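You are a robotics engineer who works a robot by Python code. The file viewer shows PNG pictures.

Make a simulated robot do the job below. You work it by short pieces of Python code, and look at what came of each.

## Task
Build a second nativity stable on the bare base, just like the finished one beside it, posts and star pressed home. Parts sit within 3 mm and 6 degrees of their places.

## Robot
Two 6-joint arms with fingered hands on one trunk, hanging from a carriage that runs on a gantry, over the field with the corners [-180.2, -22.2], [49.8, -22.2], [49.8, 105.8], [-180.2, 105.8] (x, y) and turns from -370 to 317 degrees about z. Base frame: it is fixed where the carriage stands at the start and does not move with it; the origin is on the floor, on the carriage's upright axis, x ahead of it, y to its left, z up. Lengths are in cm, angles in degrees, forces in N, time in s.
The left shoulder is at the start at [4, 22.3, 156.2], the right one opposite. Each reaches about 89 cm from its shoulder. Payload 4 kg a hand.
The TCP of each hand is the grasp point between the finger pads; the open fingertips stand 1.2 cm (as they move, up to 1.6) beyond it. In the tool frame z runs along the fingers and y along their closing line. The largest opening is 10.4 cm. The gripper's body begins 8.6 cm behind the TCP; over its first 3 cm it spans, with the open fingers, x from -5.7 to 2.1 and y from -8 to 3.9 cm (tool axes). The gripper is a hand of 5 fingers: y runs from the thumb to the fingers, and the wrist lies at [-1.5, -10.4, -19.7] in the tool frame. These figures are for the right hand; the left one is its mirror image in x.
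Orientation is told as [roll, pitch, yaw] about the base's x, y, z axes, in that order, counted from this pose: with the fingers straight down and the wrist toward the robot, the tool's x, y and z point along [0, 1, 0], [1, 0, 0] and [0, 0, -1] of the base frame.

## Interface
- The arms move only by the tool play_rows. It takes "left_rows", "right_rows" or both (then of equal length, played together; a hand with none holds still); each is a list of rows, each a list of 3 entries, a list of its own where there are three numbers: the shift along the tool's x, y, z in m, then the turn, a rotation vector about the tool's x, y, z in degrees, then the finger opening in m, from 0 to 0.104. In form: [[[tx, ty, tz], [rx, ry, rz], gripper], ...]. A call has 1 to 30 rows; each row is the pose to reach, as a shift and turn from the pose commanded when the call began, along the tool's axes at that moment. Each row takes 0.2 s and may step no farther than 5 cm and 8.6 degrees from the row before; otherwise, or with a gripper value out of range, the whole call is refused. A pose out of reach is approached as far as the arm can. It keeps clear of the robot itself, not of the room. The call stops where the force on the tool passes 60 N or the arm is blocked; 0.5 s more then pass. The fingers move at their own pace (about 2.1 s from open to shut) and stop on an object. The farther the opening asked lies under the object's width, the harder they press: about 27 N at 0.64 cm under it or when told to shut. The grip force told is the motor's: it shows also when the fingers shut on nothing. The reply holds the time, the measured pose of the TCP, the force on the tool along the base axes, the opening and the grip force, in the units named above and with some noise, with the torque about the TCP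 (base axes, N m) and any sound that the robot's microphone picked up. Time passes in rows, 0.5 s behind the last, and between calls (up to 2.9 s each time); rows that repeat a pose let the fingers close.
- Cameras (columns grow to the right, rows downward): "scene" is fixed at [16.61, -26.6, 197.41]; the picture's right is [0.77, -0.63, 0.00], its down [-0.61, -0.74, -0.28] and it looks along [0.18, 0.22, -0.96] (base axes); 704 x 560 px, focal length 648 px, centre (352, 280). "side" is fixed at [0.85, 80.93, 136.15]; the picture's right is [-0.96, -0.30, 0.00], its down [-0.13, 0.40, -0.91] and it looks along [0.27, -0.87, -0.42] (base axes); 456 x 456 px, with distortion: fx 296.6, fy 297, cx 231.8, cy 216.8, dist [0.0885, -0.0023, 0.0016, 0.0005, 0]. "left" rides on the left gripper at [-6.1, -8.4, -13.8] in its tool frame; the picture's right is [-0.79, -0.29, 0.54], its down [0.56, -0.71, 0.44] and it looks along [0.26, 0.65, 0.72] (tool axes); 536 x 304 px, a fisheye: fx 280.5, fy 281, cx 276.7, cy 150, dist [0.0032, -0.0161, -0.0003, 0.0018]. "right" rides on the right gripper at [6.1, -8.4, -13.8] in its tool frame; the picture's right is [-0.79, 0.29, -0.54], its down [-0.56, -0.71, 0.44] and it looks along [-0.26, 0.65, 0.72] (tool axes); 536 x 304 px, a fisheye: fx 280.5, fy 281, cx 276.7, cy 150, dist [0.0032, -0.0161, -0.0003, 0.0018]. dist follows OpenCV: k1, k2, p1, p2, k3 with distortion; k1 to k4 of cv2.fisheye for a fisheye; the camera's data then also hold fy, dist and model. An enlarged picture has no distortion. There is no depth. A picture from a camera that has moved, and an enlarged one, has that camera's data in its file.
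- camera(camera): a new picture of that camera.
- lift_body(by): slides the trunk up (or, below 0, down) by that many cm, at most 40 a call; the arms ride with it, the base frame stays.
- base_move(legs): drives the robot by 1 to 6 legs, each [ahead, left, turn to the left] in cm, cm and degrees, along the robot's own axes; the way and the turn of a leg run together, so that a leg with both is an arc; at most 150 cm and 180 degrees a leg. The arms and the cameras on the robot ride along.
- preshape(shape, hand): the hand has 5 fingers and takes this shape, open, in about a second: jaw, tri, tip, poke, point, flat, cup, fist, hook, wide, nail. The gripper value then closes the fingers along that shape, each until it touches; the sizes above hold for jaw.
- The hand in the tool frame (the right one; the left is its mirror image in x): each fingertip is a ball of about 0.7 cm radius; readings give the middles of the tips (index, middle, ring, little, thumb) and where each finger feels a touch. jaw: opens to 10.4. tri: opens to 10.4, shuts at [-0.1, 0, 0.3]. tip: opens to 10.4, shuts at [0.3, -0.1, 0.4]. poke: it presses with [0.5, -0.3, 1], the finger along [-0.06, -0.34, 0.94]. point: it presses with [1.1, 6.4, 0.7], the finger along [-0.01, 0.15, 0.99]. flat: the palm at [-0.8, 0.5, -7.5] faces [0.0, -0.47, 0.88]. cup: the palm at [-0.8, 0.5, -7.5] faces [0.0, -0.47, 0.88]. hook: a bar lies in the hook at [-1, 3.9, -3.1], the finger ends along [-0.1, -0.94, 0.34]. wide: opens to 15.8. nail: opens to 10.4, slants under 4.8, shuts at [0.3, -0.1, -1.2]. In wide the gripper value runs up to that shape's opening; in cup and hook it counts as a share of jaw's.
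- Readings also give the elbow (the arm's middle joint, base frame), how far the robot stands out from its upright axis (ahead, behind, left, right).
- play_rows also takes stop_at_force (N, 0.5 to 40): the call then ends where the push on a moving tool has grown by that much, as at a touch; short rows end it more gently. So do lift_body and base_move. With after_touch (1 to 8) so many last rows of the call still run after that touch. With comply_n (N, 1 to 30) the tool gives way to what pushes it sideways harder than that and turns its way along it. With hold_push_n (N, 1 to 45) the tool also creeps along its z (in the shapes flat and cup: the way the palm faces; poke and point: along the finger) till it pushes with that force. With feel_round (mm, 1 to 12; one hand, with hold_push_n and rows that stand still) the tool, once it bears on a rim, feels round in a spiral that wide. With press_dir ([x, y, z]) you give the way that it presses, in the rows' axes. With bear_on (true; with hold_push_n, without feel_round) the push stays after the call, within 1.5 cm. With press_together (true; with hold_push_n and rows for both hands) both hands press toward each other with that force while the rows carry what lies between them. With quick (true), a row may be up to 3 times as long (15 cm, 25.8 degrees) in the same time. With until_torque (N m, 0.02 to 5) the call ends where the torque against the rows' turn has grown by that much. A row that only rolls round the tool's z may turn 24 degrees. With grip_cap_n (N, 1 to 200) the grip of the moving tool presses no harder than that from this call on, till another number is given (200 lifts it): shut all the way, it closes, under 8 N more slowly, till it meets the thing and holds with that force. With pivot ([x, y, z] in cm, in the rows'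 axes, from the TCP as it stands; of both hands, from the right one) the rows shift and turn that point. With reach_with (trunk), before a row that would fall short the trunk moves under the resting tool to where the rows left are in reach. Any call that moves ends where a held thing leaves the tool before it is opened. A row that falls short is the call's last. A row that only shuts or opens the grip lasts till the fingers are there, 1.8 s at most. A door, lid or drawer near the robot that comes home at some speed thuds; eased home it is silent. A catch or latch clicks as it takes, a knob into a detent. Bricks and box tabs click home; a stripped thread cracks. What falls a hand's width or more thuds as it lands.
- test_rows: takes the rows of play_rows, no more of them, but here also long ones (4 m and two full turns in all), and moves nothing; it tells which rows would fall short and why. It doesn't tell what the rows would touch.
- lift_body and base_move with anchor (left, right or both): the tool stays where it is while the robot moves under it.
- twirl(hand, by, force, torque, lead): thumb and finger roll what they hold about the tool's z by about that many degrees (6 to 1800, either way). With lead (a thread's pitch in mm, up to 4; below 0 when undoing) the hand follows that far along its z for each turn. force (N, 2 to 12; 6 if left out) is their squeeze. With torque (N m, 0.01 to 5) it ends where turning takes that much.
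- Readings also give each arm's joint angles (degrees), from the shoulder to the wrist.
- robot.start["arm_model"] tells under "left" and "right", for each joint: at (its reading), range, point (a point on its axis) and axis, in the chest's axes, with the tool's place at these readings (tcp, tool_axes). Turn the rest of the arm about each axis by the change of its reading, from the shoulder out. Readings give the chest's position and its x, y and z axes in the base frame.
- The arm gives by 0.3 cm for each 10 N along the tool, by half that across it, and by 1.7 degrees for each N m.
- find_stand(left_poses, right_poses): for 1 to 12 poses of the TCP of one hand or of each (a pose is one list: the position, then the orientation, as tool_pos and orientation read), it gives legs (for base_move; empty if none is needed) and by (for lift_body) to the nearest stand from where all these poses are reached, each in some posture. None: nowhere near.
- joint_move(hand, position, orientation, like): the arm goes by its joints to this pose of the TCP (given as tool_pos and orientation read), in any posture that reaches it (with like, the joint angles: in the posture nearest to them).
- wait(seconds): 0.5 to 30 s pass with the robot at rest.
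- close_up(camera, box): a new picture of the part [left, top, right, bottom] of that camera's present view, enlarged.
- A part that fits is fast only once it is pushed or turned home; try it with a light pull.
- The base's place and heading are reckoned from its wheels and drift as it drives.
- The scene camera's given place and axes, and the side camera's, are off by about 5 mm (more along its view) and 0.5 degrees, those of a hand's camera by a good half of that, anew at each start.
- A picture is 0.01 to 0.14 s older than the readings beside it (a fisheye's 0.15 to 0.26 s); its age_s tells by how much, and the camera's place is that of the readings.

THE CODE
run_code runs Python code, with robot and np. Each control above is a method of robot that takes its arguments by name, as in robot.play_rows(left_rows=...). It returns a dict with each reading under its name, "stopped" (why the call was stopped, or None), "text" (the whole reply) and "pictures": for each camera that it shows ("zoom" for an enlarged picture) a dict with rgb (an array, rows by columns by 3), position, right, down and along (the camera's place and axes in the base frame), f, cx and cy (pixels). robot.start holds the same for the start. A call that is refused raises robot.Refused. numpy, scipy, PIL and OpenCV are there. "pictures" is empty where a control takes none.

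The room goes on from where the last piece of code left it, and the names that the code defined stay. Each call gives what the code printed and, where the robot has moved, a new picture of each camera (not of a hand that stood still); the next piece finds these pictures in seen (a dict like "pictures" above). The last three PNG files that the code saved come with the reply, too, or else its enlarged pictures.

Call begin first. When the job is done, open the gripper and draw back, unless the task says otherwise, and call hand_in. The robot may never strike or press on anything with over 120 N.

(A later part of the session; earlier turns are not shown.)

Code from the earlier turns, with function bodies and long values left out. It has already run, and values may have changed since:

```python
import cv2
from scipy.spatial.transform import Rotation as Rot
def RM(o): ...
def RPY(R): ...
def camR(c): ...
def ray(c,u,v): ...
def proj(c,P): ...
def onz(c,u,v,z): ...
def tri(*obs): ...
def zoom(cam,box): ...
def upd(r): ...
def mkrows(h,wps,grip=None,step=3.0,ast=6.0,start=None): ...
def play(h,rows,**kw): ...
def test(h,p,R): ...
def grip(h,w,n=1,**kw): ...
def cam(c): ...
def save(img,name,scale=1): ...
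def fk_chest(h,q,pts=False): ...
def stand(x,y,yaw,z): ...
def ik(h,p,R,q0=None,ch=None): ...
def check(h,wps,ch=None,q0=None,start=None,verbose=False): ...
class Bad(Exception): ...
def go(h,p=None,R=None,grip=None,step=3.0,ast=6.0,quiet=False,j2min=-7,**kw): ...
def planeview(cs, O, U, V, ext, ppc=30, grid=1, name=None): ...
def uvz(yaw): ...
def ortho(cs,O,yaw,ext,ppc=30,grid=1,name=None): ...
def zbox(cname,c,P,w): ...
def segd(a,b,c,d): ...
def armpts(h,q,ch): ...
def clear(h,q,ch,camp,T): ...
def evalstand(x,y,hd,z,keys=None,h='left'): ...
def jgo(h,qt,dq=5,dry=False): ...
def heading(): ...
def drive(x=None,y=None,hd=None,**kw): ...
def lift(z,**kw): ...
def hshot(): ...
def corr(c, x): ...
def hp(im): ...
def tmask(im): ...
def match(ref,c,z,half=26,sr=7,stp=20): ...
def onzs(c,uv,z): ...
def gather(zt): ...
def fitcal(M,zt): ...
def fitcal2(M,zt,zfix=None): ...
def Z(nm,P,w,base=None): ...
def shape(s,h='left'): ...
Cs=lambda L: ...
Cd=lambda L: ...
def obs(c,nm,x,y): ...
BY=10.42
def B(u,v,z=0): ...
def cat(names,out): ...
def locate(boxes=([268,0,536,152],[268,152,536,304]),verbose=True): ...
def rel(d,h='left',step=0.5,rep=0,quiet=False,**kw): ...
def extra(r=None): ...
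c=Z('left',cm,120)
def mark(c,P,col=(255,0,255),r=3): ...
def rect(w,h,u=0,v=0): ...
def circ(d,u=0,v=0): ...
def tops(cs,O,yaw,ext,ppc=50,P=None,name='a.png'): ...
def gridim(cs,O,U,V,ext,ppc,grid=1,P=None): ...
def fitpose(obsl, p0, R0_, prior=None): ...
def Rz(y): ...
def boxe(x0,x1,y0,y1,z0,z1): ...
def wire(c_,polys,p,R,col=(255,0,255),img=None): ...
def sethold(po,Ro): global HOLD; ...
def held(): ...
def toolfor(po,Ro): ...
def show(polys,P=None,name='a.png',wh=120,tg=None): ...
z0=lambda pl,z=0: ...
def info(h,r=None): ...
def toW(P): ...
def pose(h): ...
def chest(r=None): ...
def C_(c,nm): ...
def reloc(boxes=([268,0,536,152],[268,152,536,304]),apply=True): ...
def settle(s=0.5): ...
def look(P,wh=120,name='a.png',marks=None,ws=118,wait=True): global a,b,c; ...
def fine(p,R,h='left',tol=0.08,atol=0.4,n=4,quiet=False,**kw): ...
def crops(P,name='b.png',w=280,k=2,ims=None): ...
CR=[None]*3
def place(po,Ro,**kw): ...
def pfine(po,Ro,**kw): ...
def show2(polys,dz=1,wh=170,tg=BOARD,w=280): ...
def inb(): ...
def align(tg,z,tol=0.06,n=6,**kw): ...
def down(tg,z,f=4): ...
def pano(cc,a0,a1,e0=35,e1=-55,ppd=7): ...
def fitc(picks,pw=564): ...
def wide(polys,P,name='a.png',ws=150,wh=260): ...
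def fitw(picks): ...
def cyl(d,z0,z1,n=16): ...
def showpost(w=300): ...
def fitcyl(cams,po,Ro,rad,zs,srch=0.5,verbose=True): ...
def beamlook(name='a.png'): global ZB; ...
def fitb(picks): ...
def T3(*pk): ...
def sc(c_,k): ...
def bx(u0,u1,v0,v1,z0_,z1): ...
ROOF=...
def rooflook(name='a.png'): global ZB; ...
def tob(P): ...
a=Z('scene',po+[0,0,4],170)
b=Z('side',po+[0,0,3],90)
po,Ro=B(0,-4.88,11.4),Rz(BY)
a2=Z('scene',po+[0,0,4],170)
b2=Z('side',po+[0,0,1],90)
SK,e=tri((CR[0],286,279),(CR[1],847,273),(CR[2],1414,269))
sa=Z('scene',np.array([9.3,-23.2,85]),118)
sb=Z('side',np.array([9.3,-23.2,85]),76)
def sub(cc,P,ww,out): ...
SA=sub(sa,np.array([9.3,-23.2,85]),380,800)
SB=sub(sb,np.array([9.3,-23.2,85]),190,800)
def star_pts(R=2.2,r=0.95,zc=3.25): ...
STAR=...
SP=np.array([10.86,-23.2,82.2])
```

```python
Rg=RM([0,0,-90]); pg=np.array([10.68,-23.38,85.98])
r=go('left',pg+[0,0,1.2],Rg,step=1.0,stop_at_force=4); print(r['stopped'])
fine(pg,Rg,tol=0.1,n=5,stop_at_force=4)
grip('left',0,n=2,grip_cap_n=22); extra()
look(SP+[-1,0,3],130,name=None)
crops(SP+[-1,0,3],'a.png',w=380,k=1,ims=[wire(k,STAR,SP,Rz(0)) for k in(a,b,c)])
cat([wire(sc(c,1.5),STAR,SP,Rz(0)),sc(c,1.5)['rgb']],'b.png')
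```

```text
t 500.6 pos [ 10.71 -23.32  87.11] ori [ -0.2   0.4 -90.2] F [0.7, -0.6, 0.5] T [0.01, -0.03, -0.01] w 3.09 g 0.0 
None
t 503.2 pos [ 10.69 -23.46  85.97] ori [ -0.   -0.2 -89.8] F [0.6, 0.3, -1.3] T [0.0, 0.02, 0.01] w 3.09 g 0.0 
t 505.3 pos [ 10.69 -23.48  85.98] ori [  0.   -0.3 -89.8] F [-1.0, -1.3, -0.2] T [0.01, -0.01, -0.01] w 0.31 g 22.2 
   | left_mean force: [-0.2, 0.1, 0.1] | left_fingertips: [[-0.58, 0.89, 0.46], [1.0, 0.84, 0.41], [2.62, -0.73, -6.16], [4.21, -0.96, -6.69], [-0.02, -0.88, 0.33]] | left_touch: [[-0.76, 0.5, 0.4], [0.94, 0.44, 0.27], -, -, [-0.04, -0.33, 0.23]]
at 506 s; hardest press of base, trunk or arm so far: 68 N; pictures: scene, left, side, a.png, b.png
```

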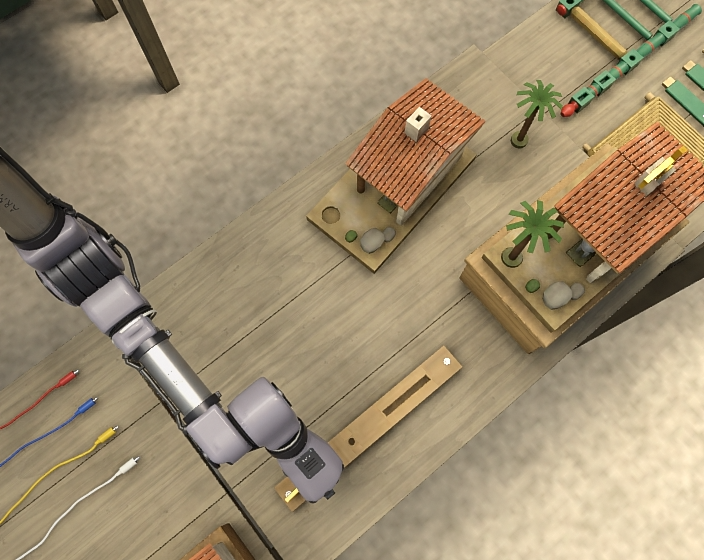

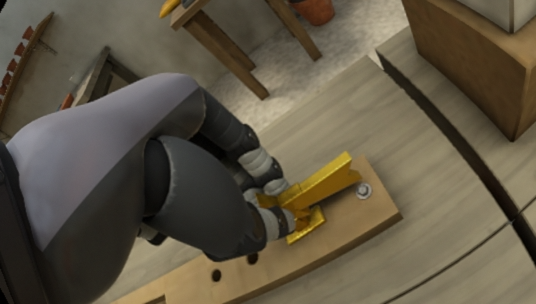

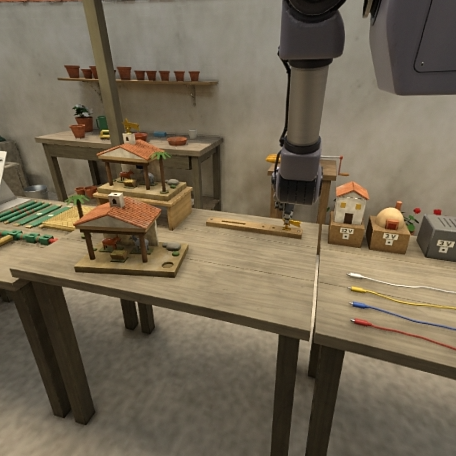

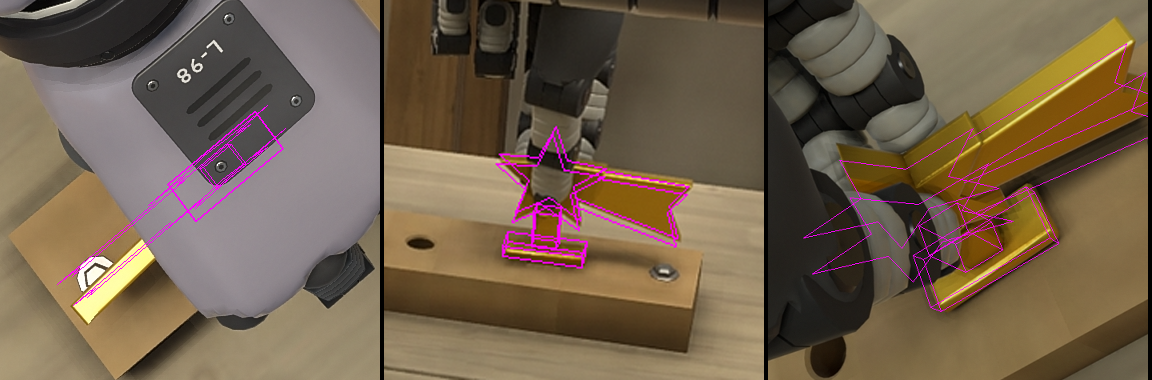

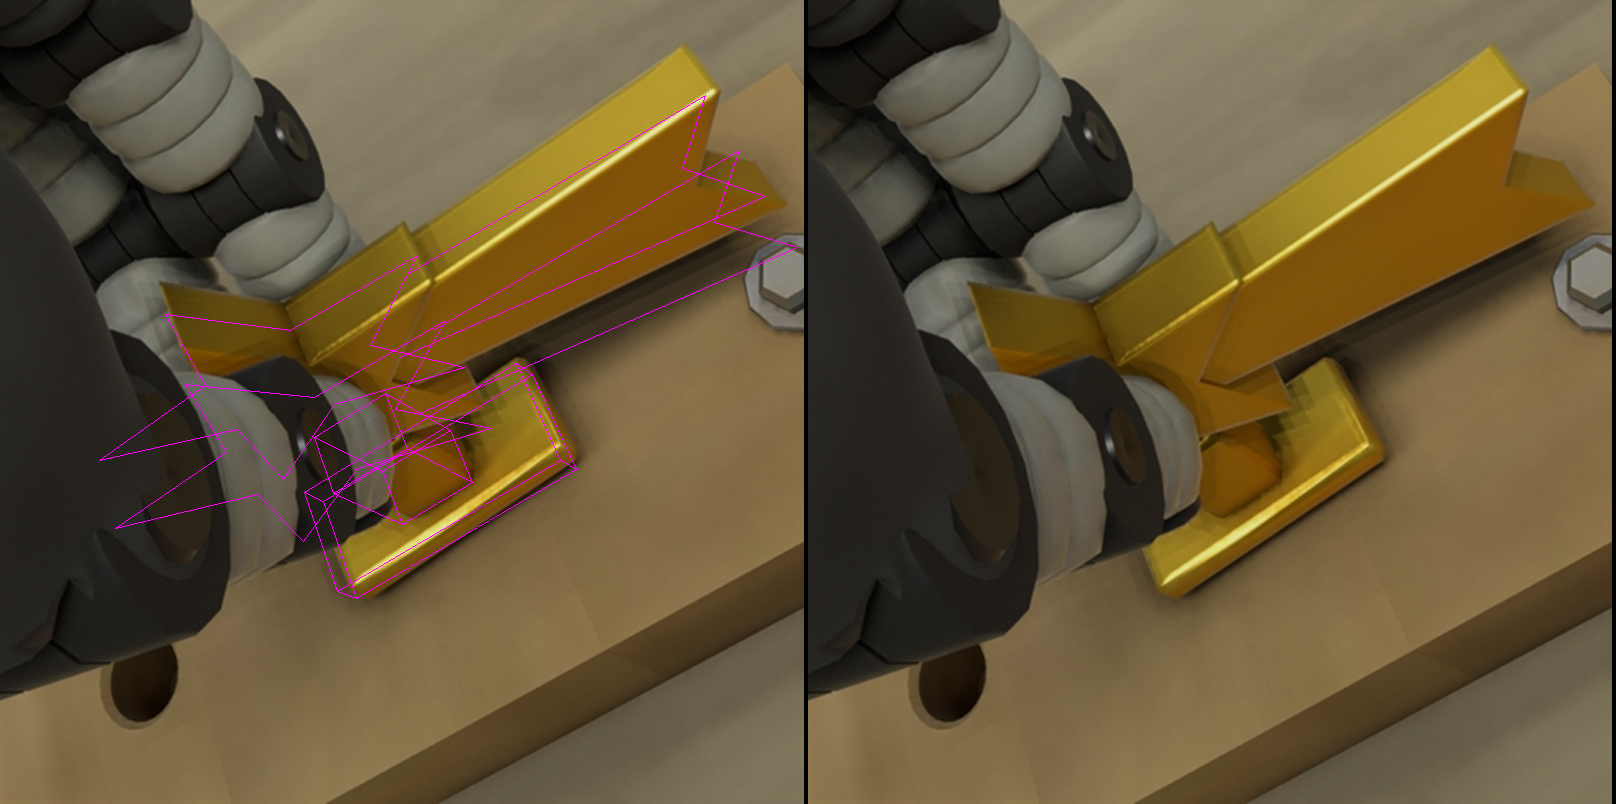

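```python
grip('left',2.4,n=2)
pg=np.array([10.68,-23.14,85.98])
fine(pg,Rg,tol=0.08,n=6,stop_at_force=4)
grip('left',0,n=2,grip_cap_n=22); extra()
look(SP+[-1,0,3],130,name=None)
crops(SP+[-1,0,3],'a.png',w=380,k=1,ims=[wire(k,STAR,SP,Rz(0)) for k in(a,b,c)])
cat([wire(sc(c,1.5),STAR,SP,Rz(0)),sc(c,1.5)['rgb']],'b.png')
```

```text
t 507.5 pos [ 10.69 -23.48  85.99] ori [  0.   -0.3 -89.8] F [-0.5, -0.7, 0.0] T [0.03, 0.02, 0.0] w 2.41 g 0.0 
t 510.9 pos [ 10.65 -23.2   85.89] ori [ -0.1   0.6 -89.9] F [0.1, -0.7, -0.5] T [-0.01, -0.01, 0.01] w 2.44 g 0.0 
t 513.4 pos [ 10.68 -23.23  85.91] ori [ -0.1   0.5 -89.9] F [-0.3, -1.2, 0.7] T [-0.05, 0.0, -0.02] w 0.11 g 21.2 
   | left_mean force: [-0.24, -0.39, 0.26] | left_fingertips: [[-0.66, 0.62, 0.36], [1.01, 0.66, 0.29], [2.75, -0.54, -6.62], [4.27, -0.74, -7.06], [0.05, -0.93, 0.32]] | left_touch: [[-0.51, 0.24, 0.4], [1.04, 0.28, 0.4], -, -, [0.15, -0.51, 0.27]]
at 514 s; hardest press of base, trunk or arm so far: 68 N; pictures: scene, side, a.png, b.png
```

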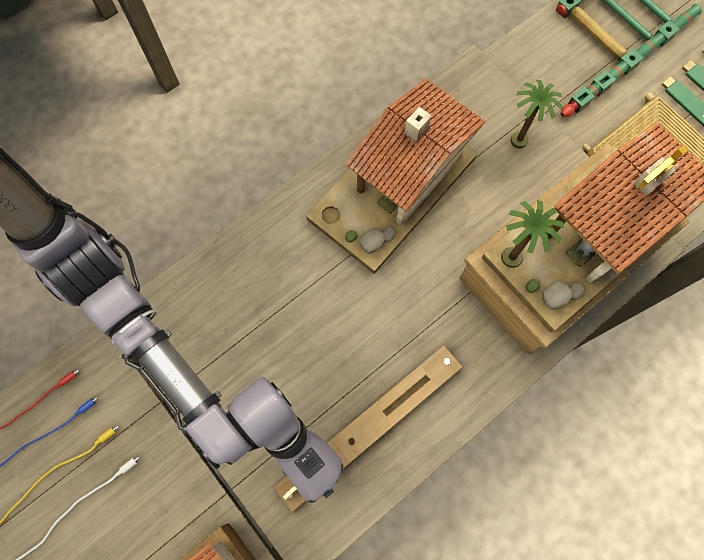

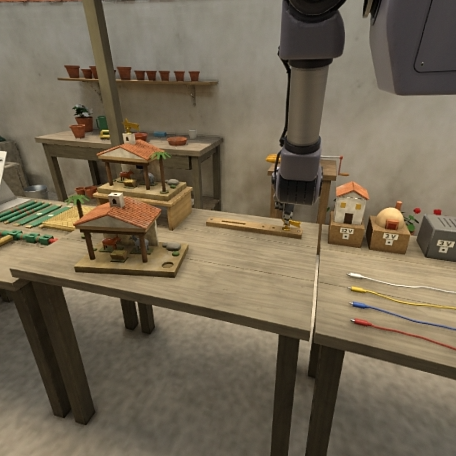

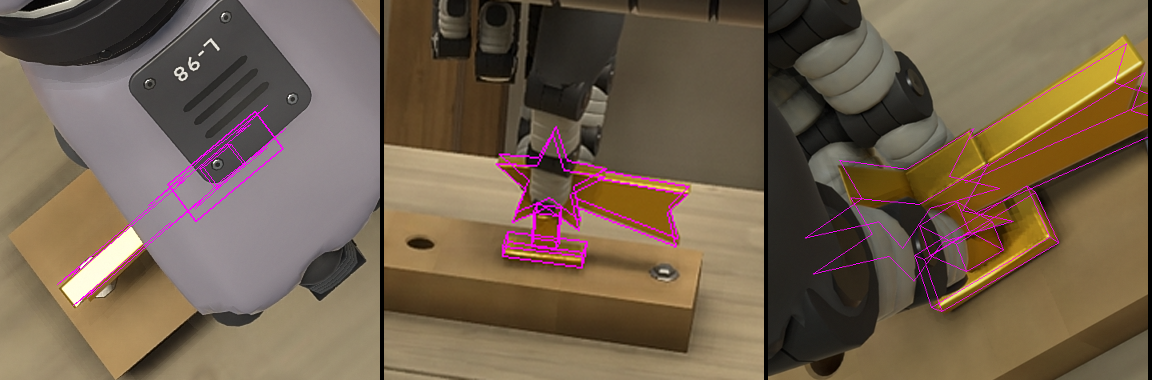

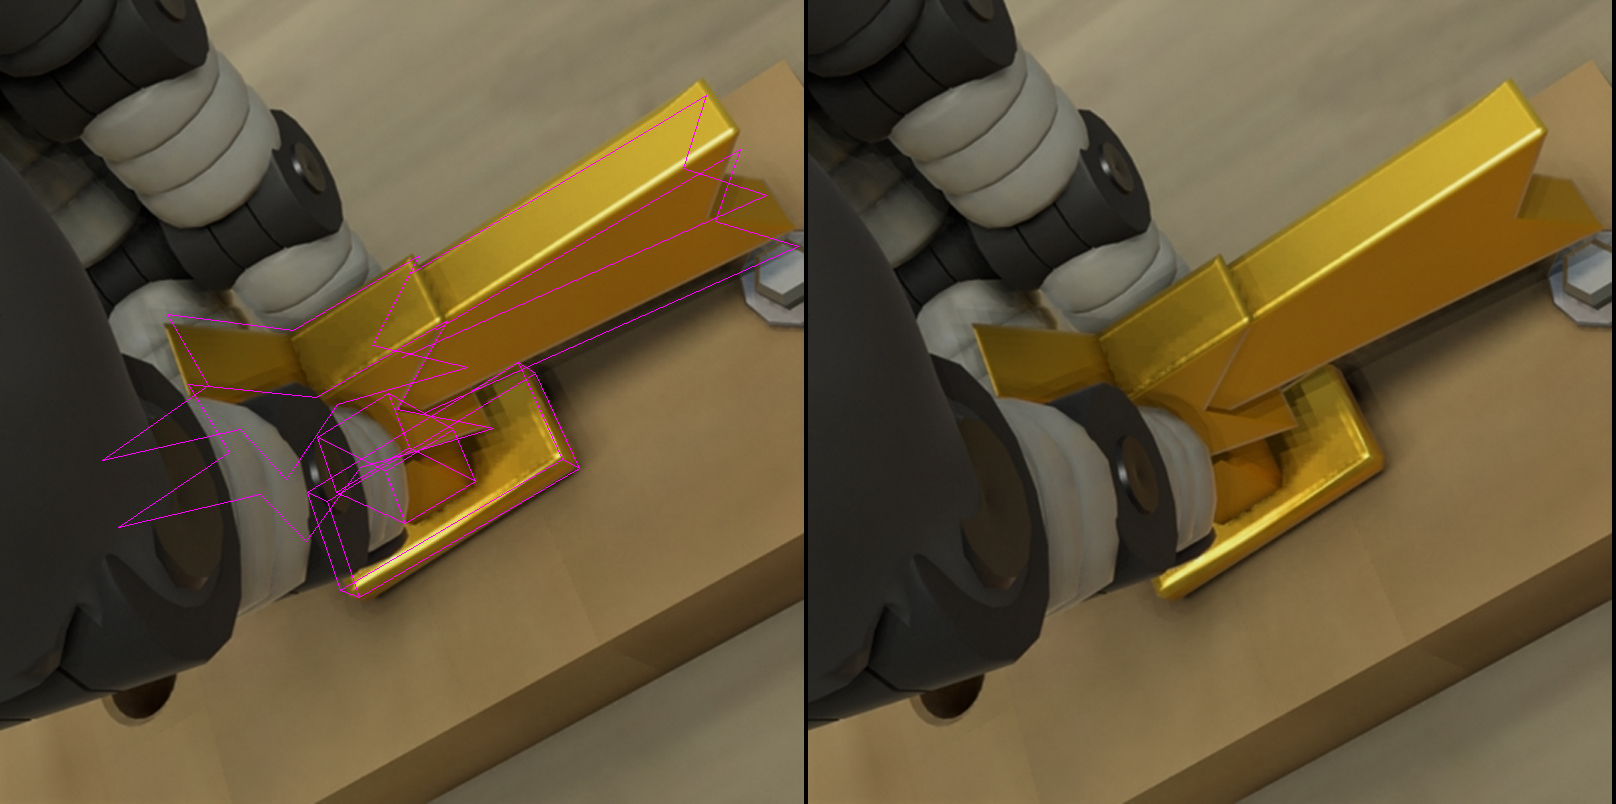

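```python
sethold(SP,Rz(1.5))
r=rel([0,0,4.0],step=0.5,stop_at_force=6); print(r['stopped']); extra()
po,Ro=held()
look(po+[-1,0,1.5],170,name=None)
SB=sub(b,po+[-1,0,1.5],190,800)
cat([wire(SB,STAR,po,Ro),wire(sc(c,1.5),STAR,po,Ro)],'a.png')
planeview([b],po+[0,0.35,0],[1,0,0],[0,0,1],(-7,4,-4,6),ppc=80,name='b.png')
```

```text
hold [ 0.19 -0.01  3.71]
t 515.9 pos [ 10.7  -23.25  89.92] ori [ -0.    0.4 -89.7] F [-0.5, 0.2, 0.0] T [-0.03, -0.01, -0.02] w 0.11 g 22.6 
None
   | left_fingertips: [[-0.66, 0.62, 0.36], [1.01, 0.66, 0.29], [2.76, -0.49, -6.57], [4.29, -0.69, -7.07], [0.1, -0.85, 0.28]] | left_touch: [[-0.54, 0.21, 0.41], [0.98, 0.38, 0.41], -, -, [0.05, -0.52, 0.29]]
at 516 s; hardest press of base, trunk or arm so far: 68 N; pictures: scene, left, side, a.png, b.png
```

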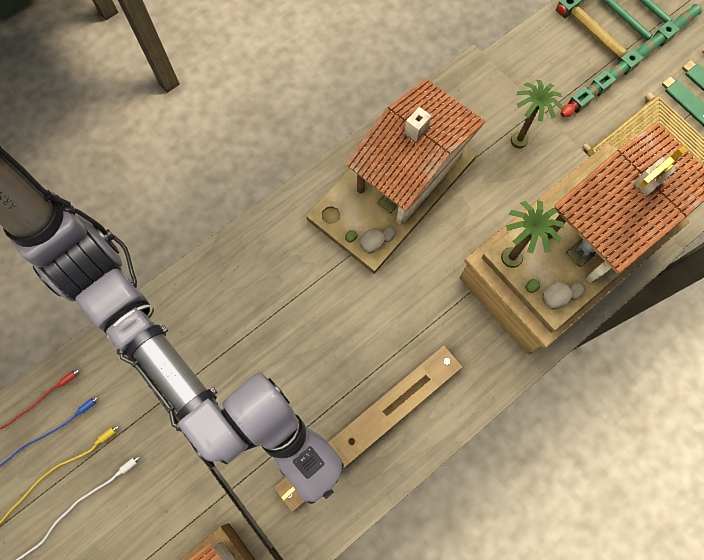

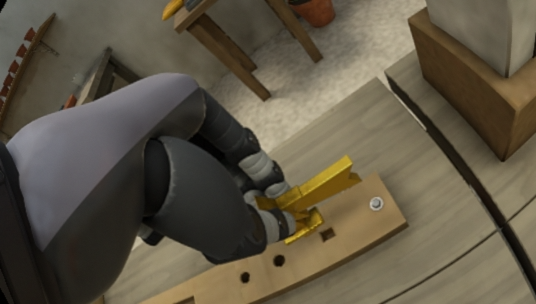

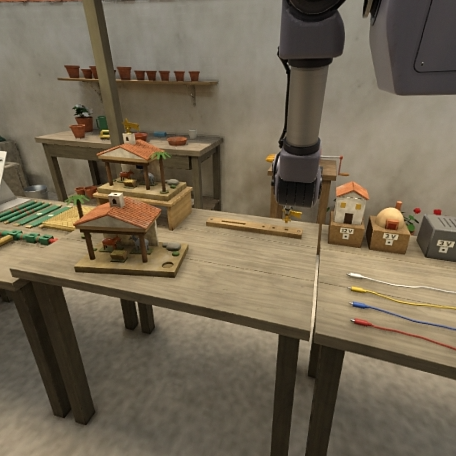

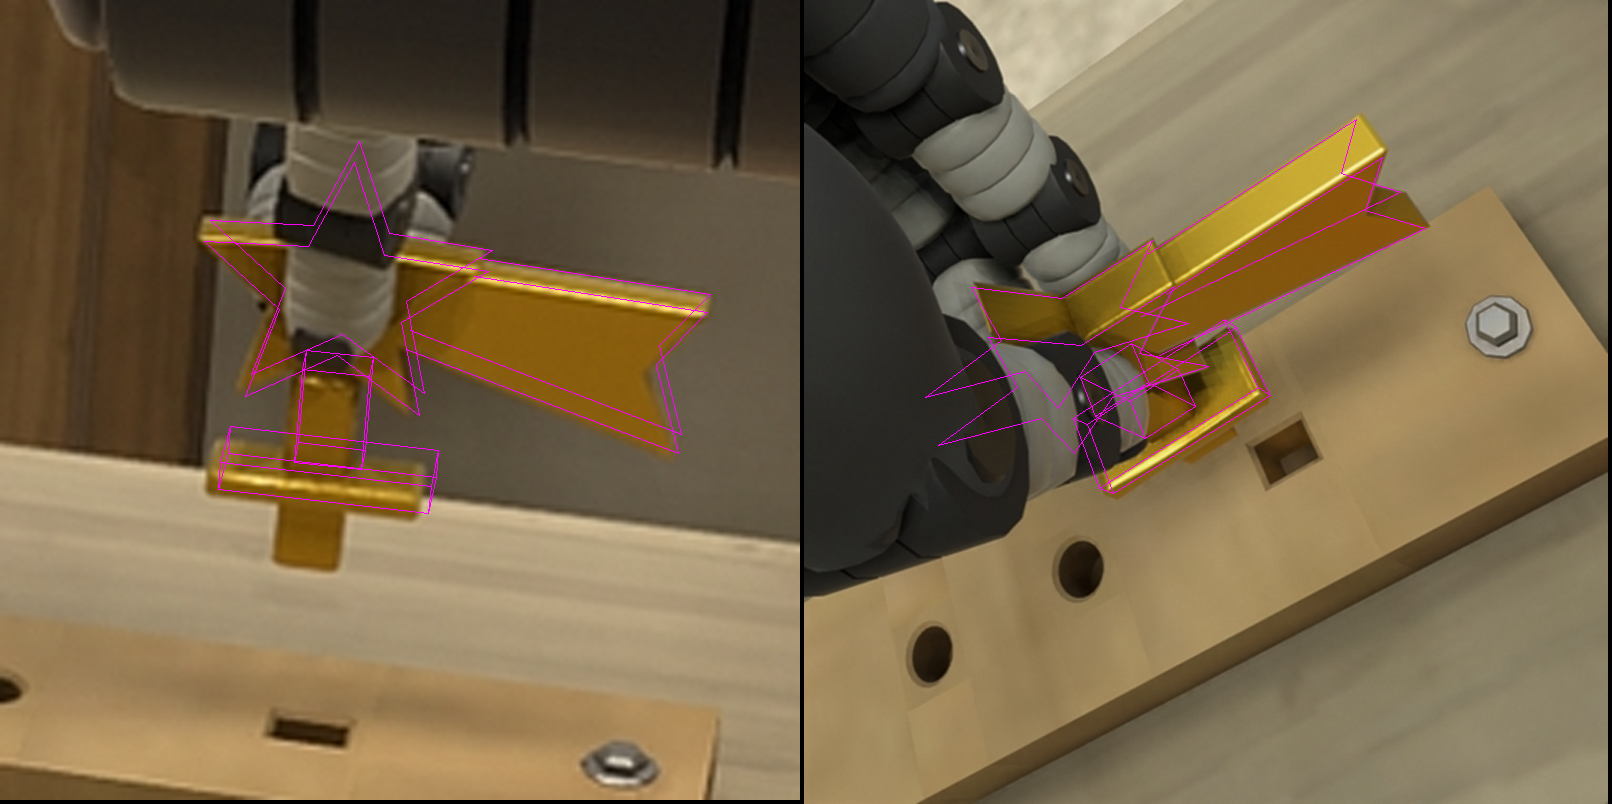

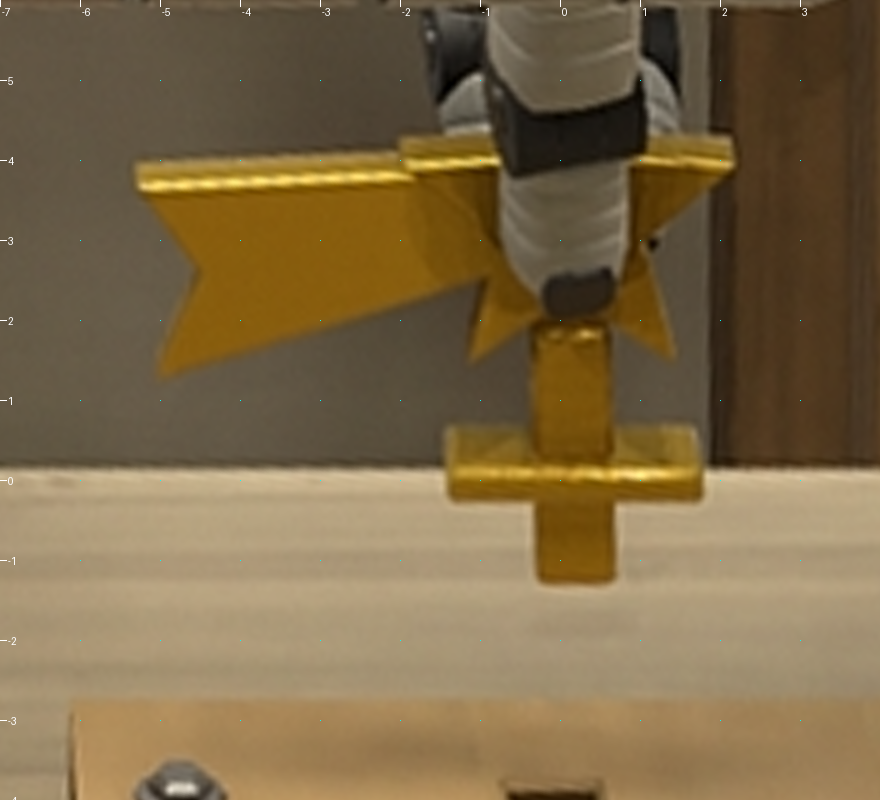

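```python
STAR=STAR+bx(-.5,.5,-.35,.35,-1.2,0)
go('left',[11.5,-22,100],None,step=2.5)
go('left',[12,-21,113],[0,0,-81],step=2.5)
drive(-10,40); drive(12,47); drive(30.5,59.5)
extra()
st=np.array([60.40,8.88,102.87])
place(st+[0,0,3.5],Rz(BY),step=1.5)
TOW=bx(-1.7,1.7,-1.33,1.33,-3,0)+bx(-.62,.62,-.49,.49,-.001,0)
def starlook(name='a.png'):
    po,Ro=held(); P=po+Ro@np.array([-1.2,0,0.8])
    look(P,130,name=None)
    global SC
    SC=[sub(a,P,330,560),sub(b,P,190,560),sub(c,P,536,560)]
    save(np.hstack([wire(k,TOW,st,Rz(BY),(0,255,255),wire(k,STAR,po,Ro)) for k in SC]),name); save(np.hstack([k['rgb'] for k in SC]),'b.png')
    print('held rel socket',(Rz(BY).T@(po-st)).round(2),'tip',(Rz(BY).T@(po+Ro@[0,0,-1.2]-st)).round(2),Rot.from_matrix(Rz(BY).T@Ro).as_euler('xyz',degrees=True).round(1))
def fits(picks):
    po,Ro=held(); po,Ro=fitpose([(SC[int(u//560)],m,u%560,v) for m,u,v in picks],po,Ro); sethold(po,Ro)
    print('held rel socket',(Rz(BY).T@(po-st)).round(2),'tip',(Rz(BY).T@(po+Ro@[0,0,-1.2]-st)).round(2),Rot.from_matrix(Rz(BY).T@Ro).as_euler('xyz',degrees=True).round(1))
starlook()
```

```text
t 518.0 pos [ 11.6  -21.57  99.94] ori [ -0.1   0.4 -89.9] F [-0.5, -0.3, -0.1] T [0.01, 0.04, 0.01] w 0.12 g 22.4 
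t 519.7 pos [ 11.8  -21.37 112.95] ori [ -0.1  -0.1 -81.3] F [-0.1, 0.2, -0.4] T [0.03, 0.0, -0.04] w 0.07 g 22.4 
drive [-9.57, 39.7, -88.9] [-9.68, 39.84, 147.98] -88.92 [19.56, -10.55, 112.91] [-0.1, 0.0, -81.3] None
drive [11.96, 47.0, -88.7] [12.12, 46.98, 148.05] -88.83 [41.55, -3.44, 113.06] [-0.1, 0.0, -81.3] None
drive [30.53, 60.38, -89.1] [30.48, 60.0, 148.08] -89.06 [59.61, 9.35, 112.93] [-0.2, 0.1, -81.5] None
   | left_fingertips: [[-0.66, 0.62, 0.36], [0.97, 0.59, 0.39], [2.76, -0.49, -6.57], [4.29, -0.69, -7.07], [-0.07, -1.07, 0.31]] | left_touch: [[-0.61, 0.28, 0.46], [1.04, 0.23, 0.31], -, -, [-0.04, -0.53, 0.31]]
t 526.6 pos [ 60.21   8.86 110.32] ori [ -0.2   0.  -81. ] F [0.0, -0.1, -0.8] T [0.02, 0.01, -0.01] w 0.06 g 21.9 
held rel socket [-0.02  0.02  3.74] tip [-0.02  0.01  2.54] [-0.3  0.1  0.1]
at 527 s; hardest press of base, trunk or arm so far: 68 N; pictures: scene, right, left, side, a.png, b.png
```

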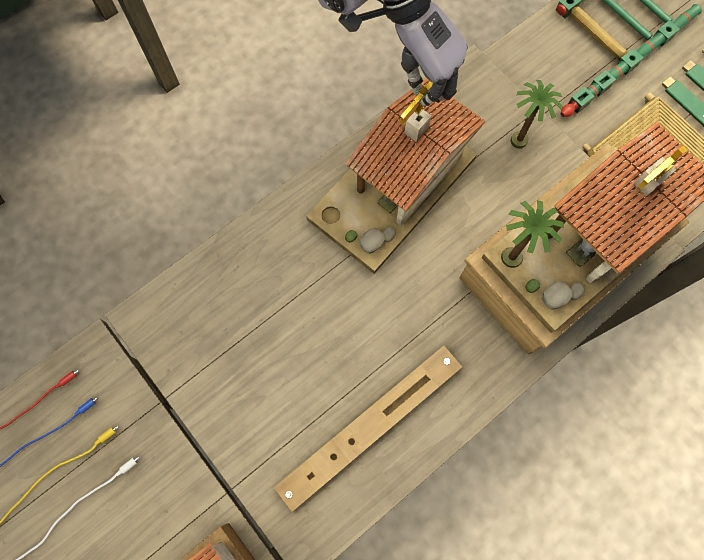

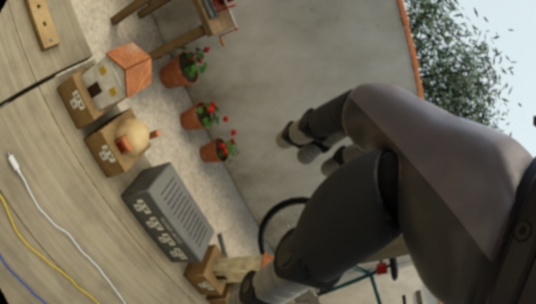

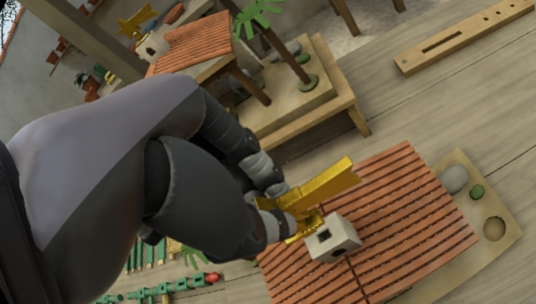

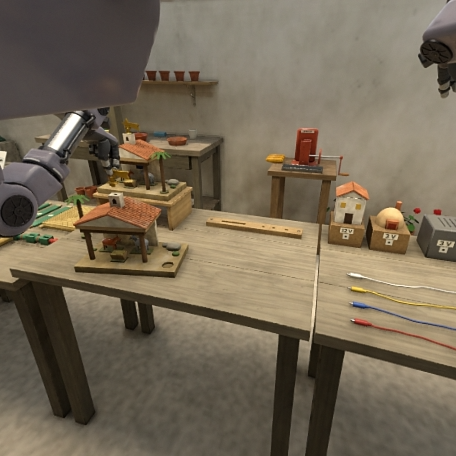

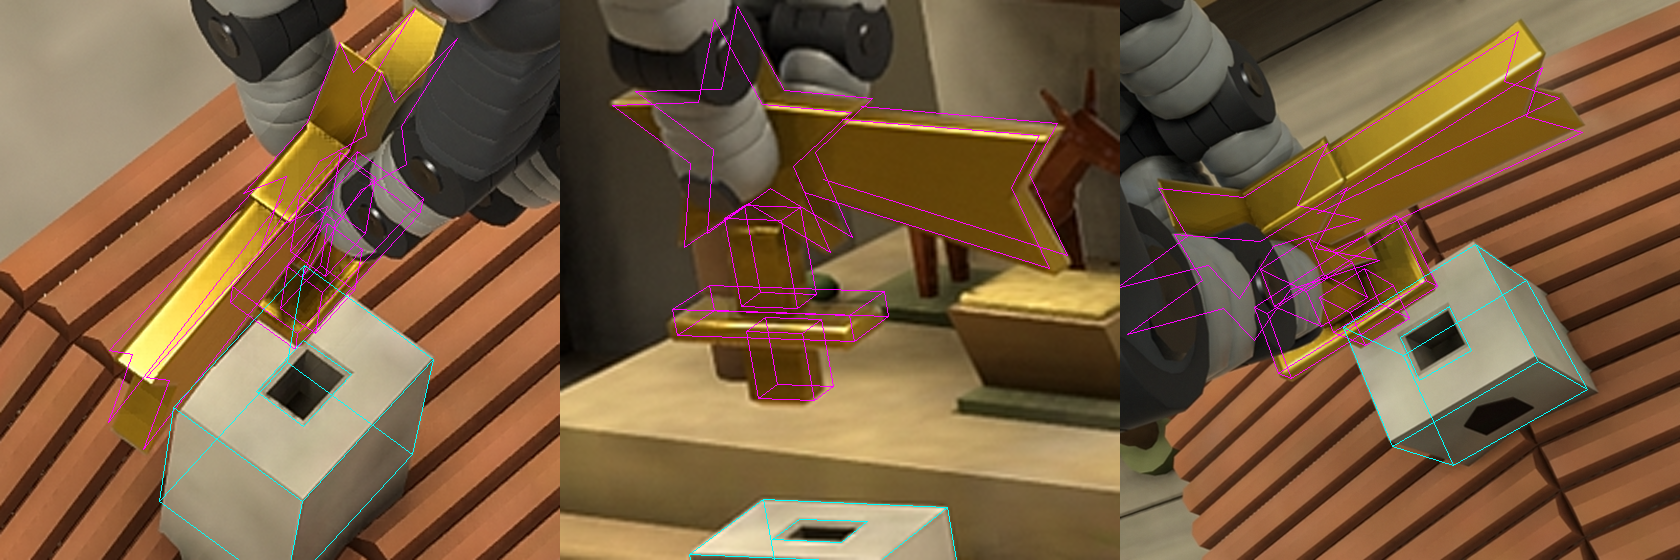

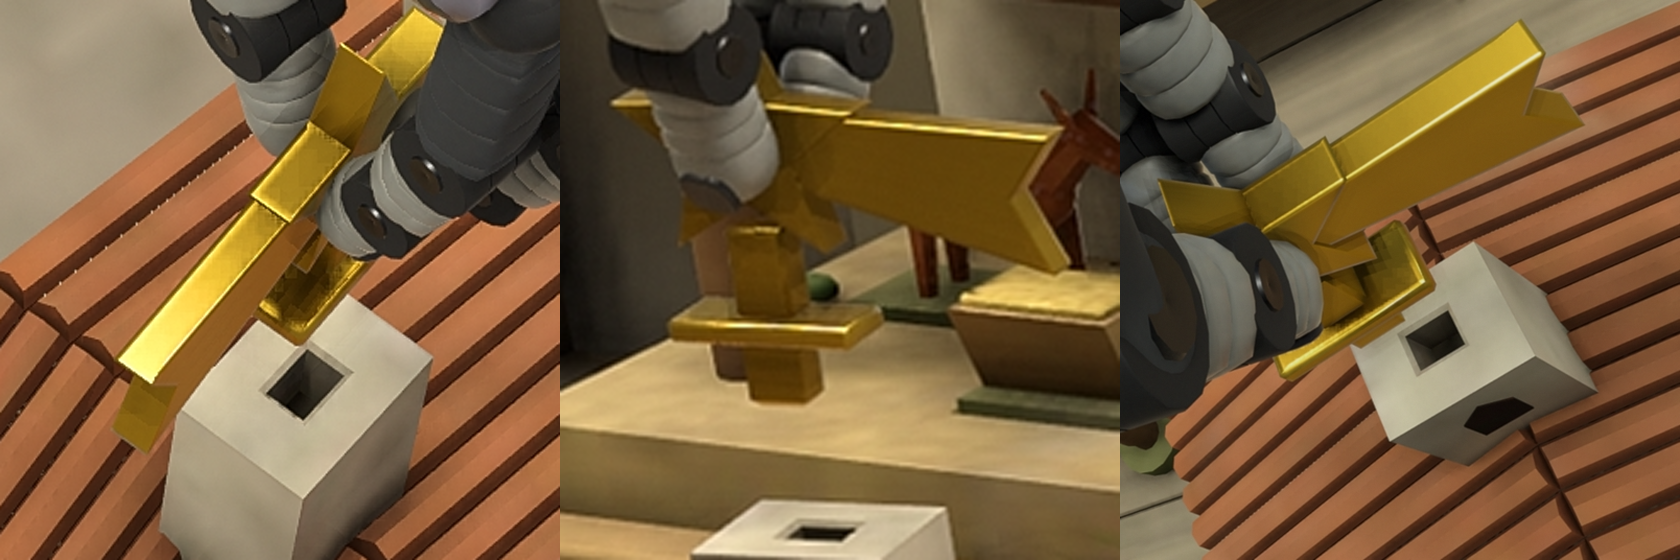

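```python
fits([((-5.3,.35,3.62),118,361),((-5.3,-.35,3.62),152,384),((-5.1,.35,1.3),112,433),((-5.1,-.35,1.3),146,453),((0,.4,5.45),345,43),((0,-.4,5.45),384,72),((-2.09,.4,3.93),251,198),((-2.09,-.4,3.93),290,222),
((2.09,.4,3.93),612,103),((-5.3,.35,3.62),1049,140),((-5.1,.35,1.3),1055,274),((.5,.35,-1.2),751,402),((-.5,.35,-1.2),808,405),((-.5,-.35,-1.2),823,393),((1.57,.65,0),671,338),((-1.57,.65,0),849,349),
((-5.3,-.35,3.62),1521,20),((-5.3,.35,3.62),1545,55),((-5.1,.35,1.3),1585,124),((0,-.4,5.45),1159,181),((-2.09,-.4,3.93),1327,138),((-2.09,.4,3.93),1344,181),((-1.57,.65,0),1436,284),((1.57,.65,0),1291,379)])
place(st+[0,0,1.9],Rz(BY),step=1.0)
pfine(st+[0,0,1.7],Rz(BY),tol=0.1,atol=0.6)
starlook()
```

```text
fit res [0.01 0.07 0.07 0.06 0.08 0.08 0.07 0.11 0.02 0.06 0.06 0.04 0.05 0.09 0.05 0.12 0.11 0.09 0.11 0.03 0.03 0.06 0.09 0.09]
obj [ 60.4    8.98 106.6 ] [ 1.3 -0.7 12. ]
hold [ 0.24 -0.11  3.72]
held rel socket [0.02 0.1  3.73] tip [0.03 0.13 2.53] [ 1.3 -0.7  1.6]
t 528.1 pos [ 60.2    8.84 108.48] ori [ -0.8  -1.  -82.7] F [-0.1, -0.2, -0.2] T [-0.01, 0.0, -0.01] w 0.07 g 22.1 
t 530.3 pos [ 60.33   8.8  108.12] ori [ -0.8  -1.  -82.7] F [0.7, -0.1, 0.2] T [0.01, 0.02, 0.01] w 0.07 g 22.2 
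held rel socket [ 0.11 -0.04  1.53] tip [ 0.11 -0.03  0.33] [ 0.3 -0.1 -0.1]
at 531 s; hardest press of base, trunk or arm so far: 68 N; pictures: scene, left, side, a.png, b.png
```

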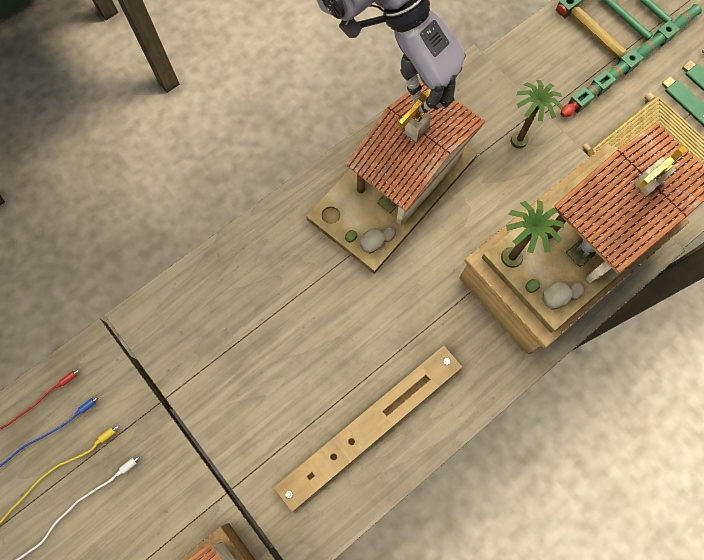

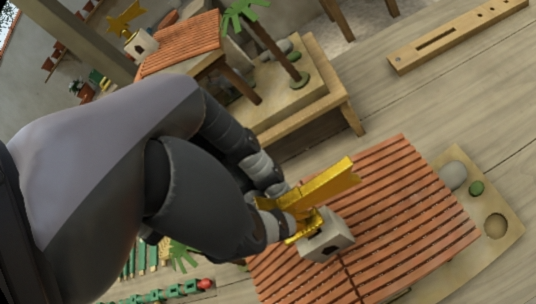

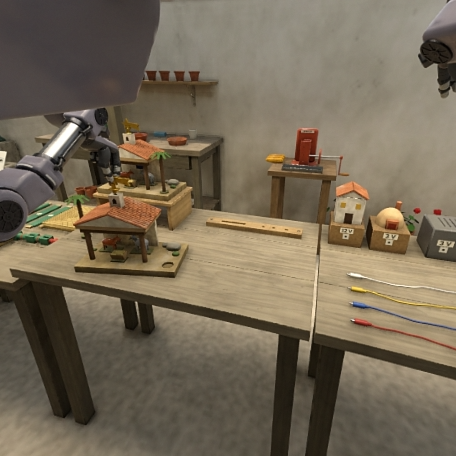

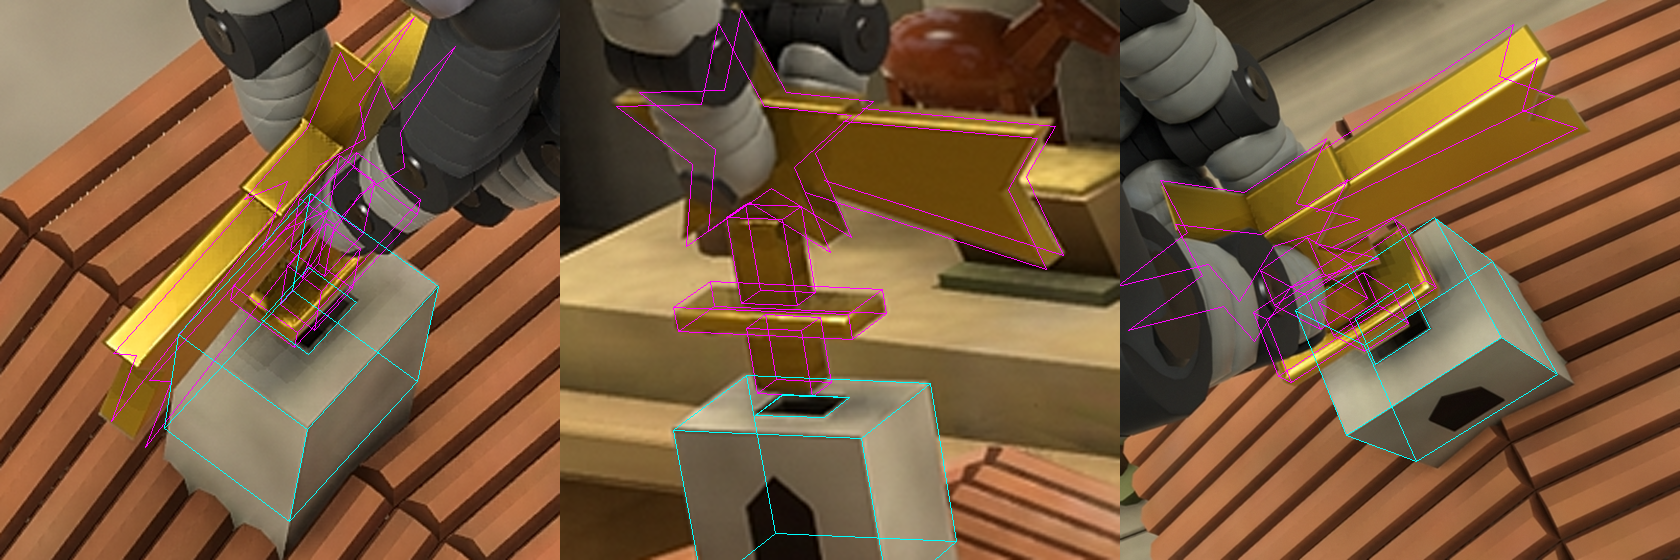

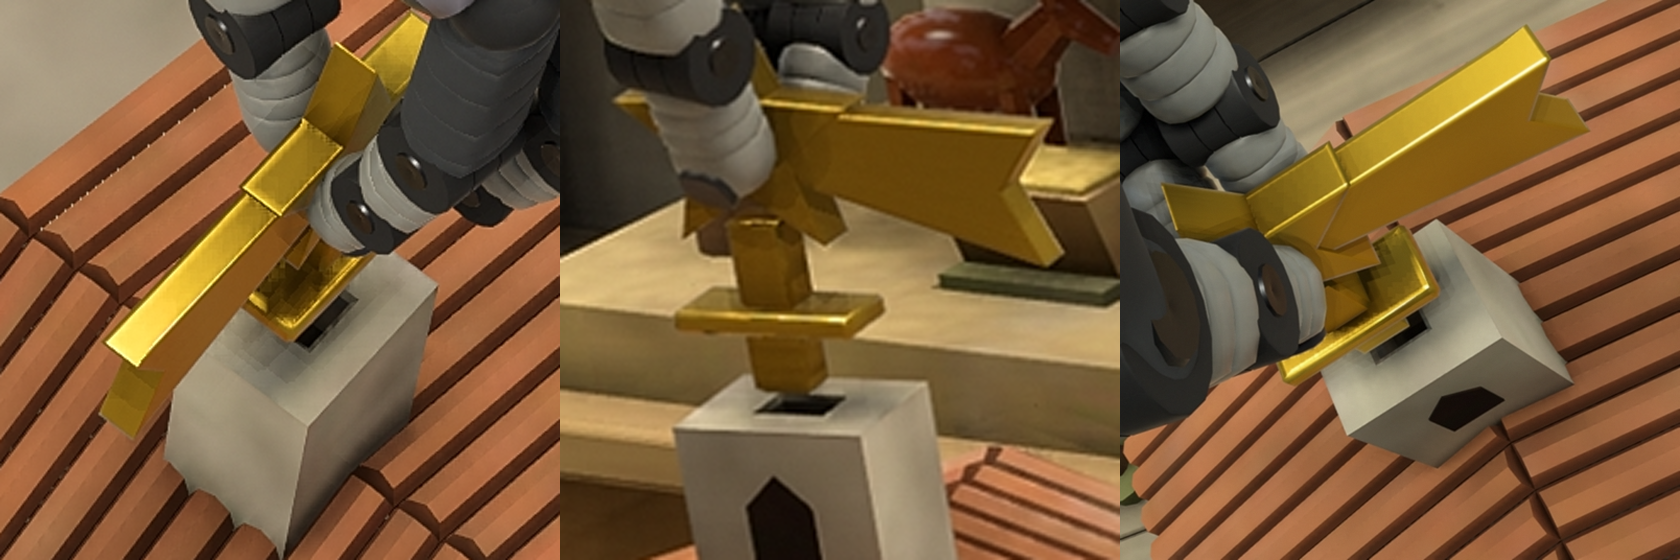

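```python
fits([((-5.3,.35,3.62),104,343),((-5.3,-.35,3.62),138,367),((-5.1,.35,1.3),99,418),((-5.1,-.35,1.3),134,440),((0,.4,5.45),337,41),((0,-.4,5.45),377,71),((-2.09,.4,3.93),240,188),((-2.09,-.4,3.93),279,215),
((2.09,.4,3.93),615,99),((-5.3,.35,3.62),1034,135),((-5.1,.35,1.3),1045,267),((.5,.35,-1.2),757,389),((-.5,.35,-1.2),814,392),((-.5,-.35,-1.2),828,380),((1.57,.65,0),677,329),((-1.57,.65,0),853,339),
((-5.3,-.35,3.62),1527,25),((-5.3,.35,3.62),1550,59),((-5.1,.35,1.3),1590,129),((0,-.4,5.45),1162,184),((-2.09,-.4,3.93),1332,142),((-2.09,.4,3.93),1350,185),((-1.57,.65,0),1440,290),((1.57,.65,0),1295,385)])
def tipalign(z,tol=0.05,n=7):
    for i in range(n):
        po,Ro=held(); e=st+np.array([0,0,z])-(po+Ro@np.array([0,0,-1.2]))
        if np.hypot(e[0],e[1])<tol and abs(e[2])<0.15: break
        r=rel(e,step=5,quiet=True)
    po,Ro=held(); print('tip',i,(Rz(BY).T@(po+Ro@[0,0,-1.2]-st)).round(2))
def tipdown(z,f):
    po,Ro=held(); e=st+np.array([0,0,z])-(po+Ro@np.array([0,0,-1.2]))
    r=rel(e,step=5,stop_at_force=f); po,Ro=held(); print('tip',(Rz(BY).T@(po+Ro@[0,0,-1.2]-st)).round(2)); return r
tipalign(0.3)
r=tipdown(-0.35,3); extra()
starlook()
```

```text
fit res [0.03 0.05 0.09 0.02 0.09 0.08 0.08 0.1  0.06 0.02 0.04 0.03 0.03 0.06 0.02 0.07 0.1  0.09 0.09 0.02 0.04 0.03 0.02 0.02]
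obj [ 60.41   8.98 104.51] [0.2 0.3 9.7]
hold [ 0.17 -0.23  3.6 ]
held rel socket [0.03 0.1  1.64] tip [0.03 0.1  0.44] [ 0.2  0.3 -0.7]
tip 6 [ 0.04 -0.07  0.19]
t 535.5 pos [ 60.46   8.65 107.68] ori [ -0.8  -1.  -82.7] F [0.2, 0.2, 0.8] T [0.03, 0.07, 0.0] w 0.06 g 22.4 STOP: stopped in row 1 (left hand): the force on the tool changed by as much as was asked; the c
tip [ 0.14 -0.07  0.  ]
   | left_fingertips: [[-0.66, 0.62, 0.36], [0.9, 0.6, 0.34], [2.76, -0.49, -6.57], [4.29, -0.69, -7.07], [-0.07, -1.07, 0.31]] | left_touch: [[-0.6, 0.25, 0.4], [0.98, 0.14, 0.37], -, -, [0.04, -0.59, 0.31]] | stopped in row 1 (left hand): the force on the tool changed by as much as was asked; the commanded pose now lies on the row's line, as far along as the tool got
held rel socket [ 0.14 -0.07  1.2 ] tip [ 0.14 -0.07  0.  ] [ 0.2  0.3 -0.7]
at 536 s; hardest press of base, trunk or arm so far: 68 N; pictures: scene, left, side, a.png, b.png
```

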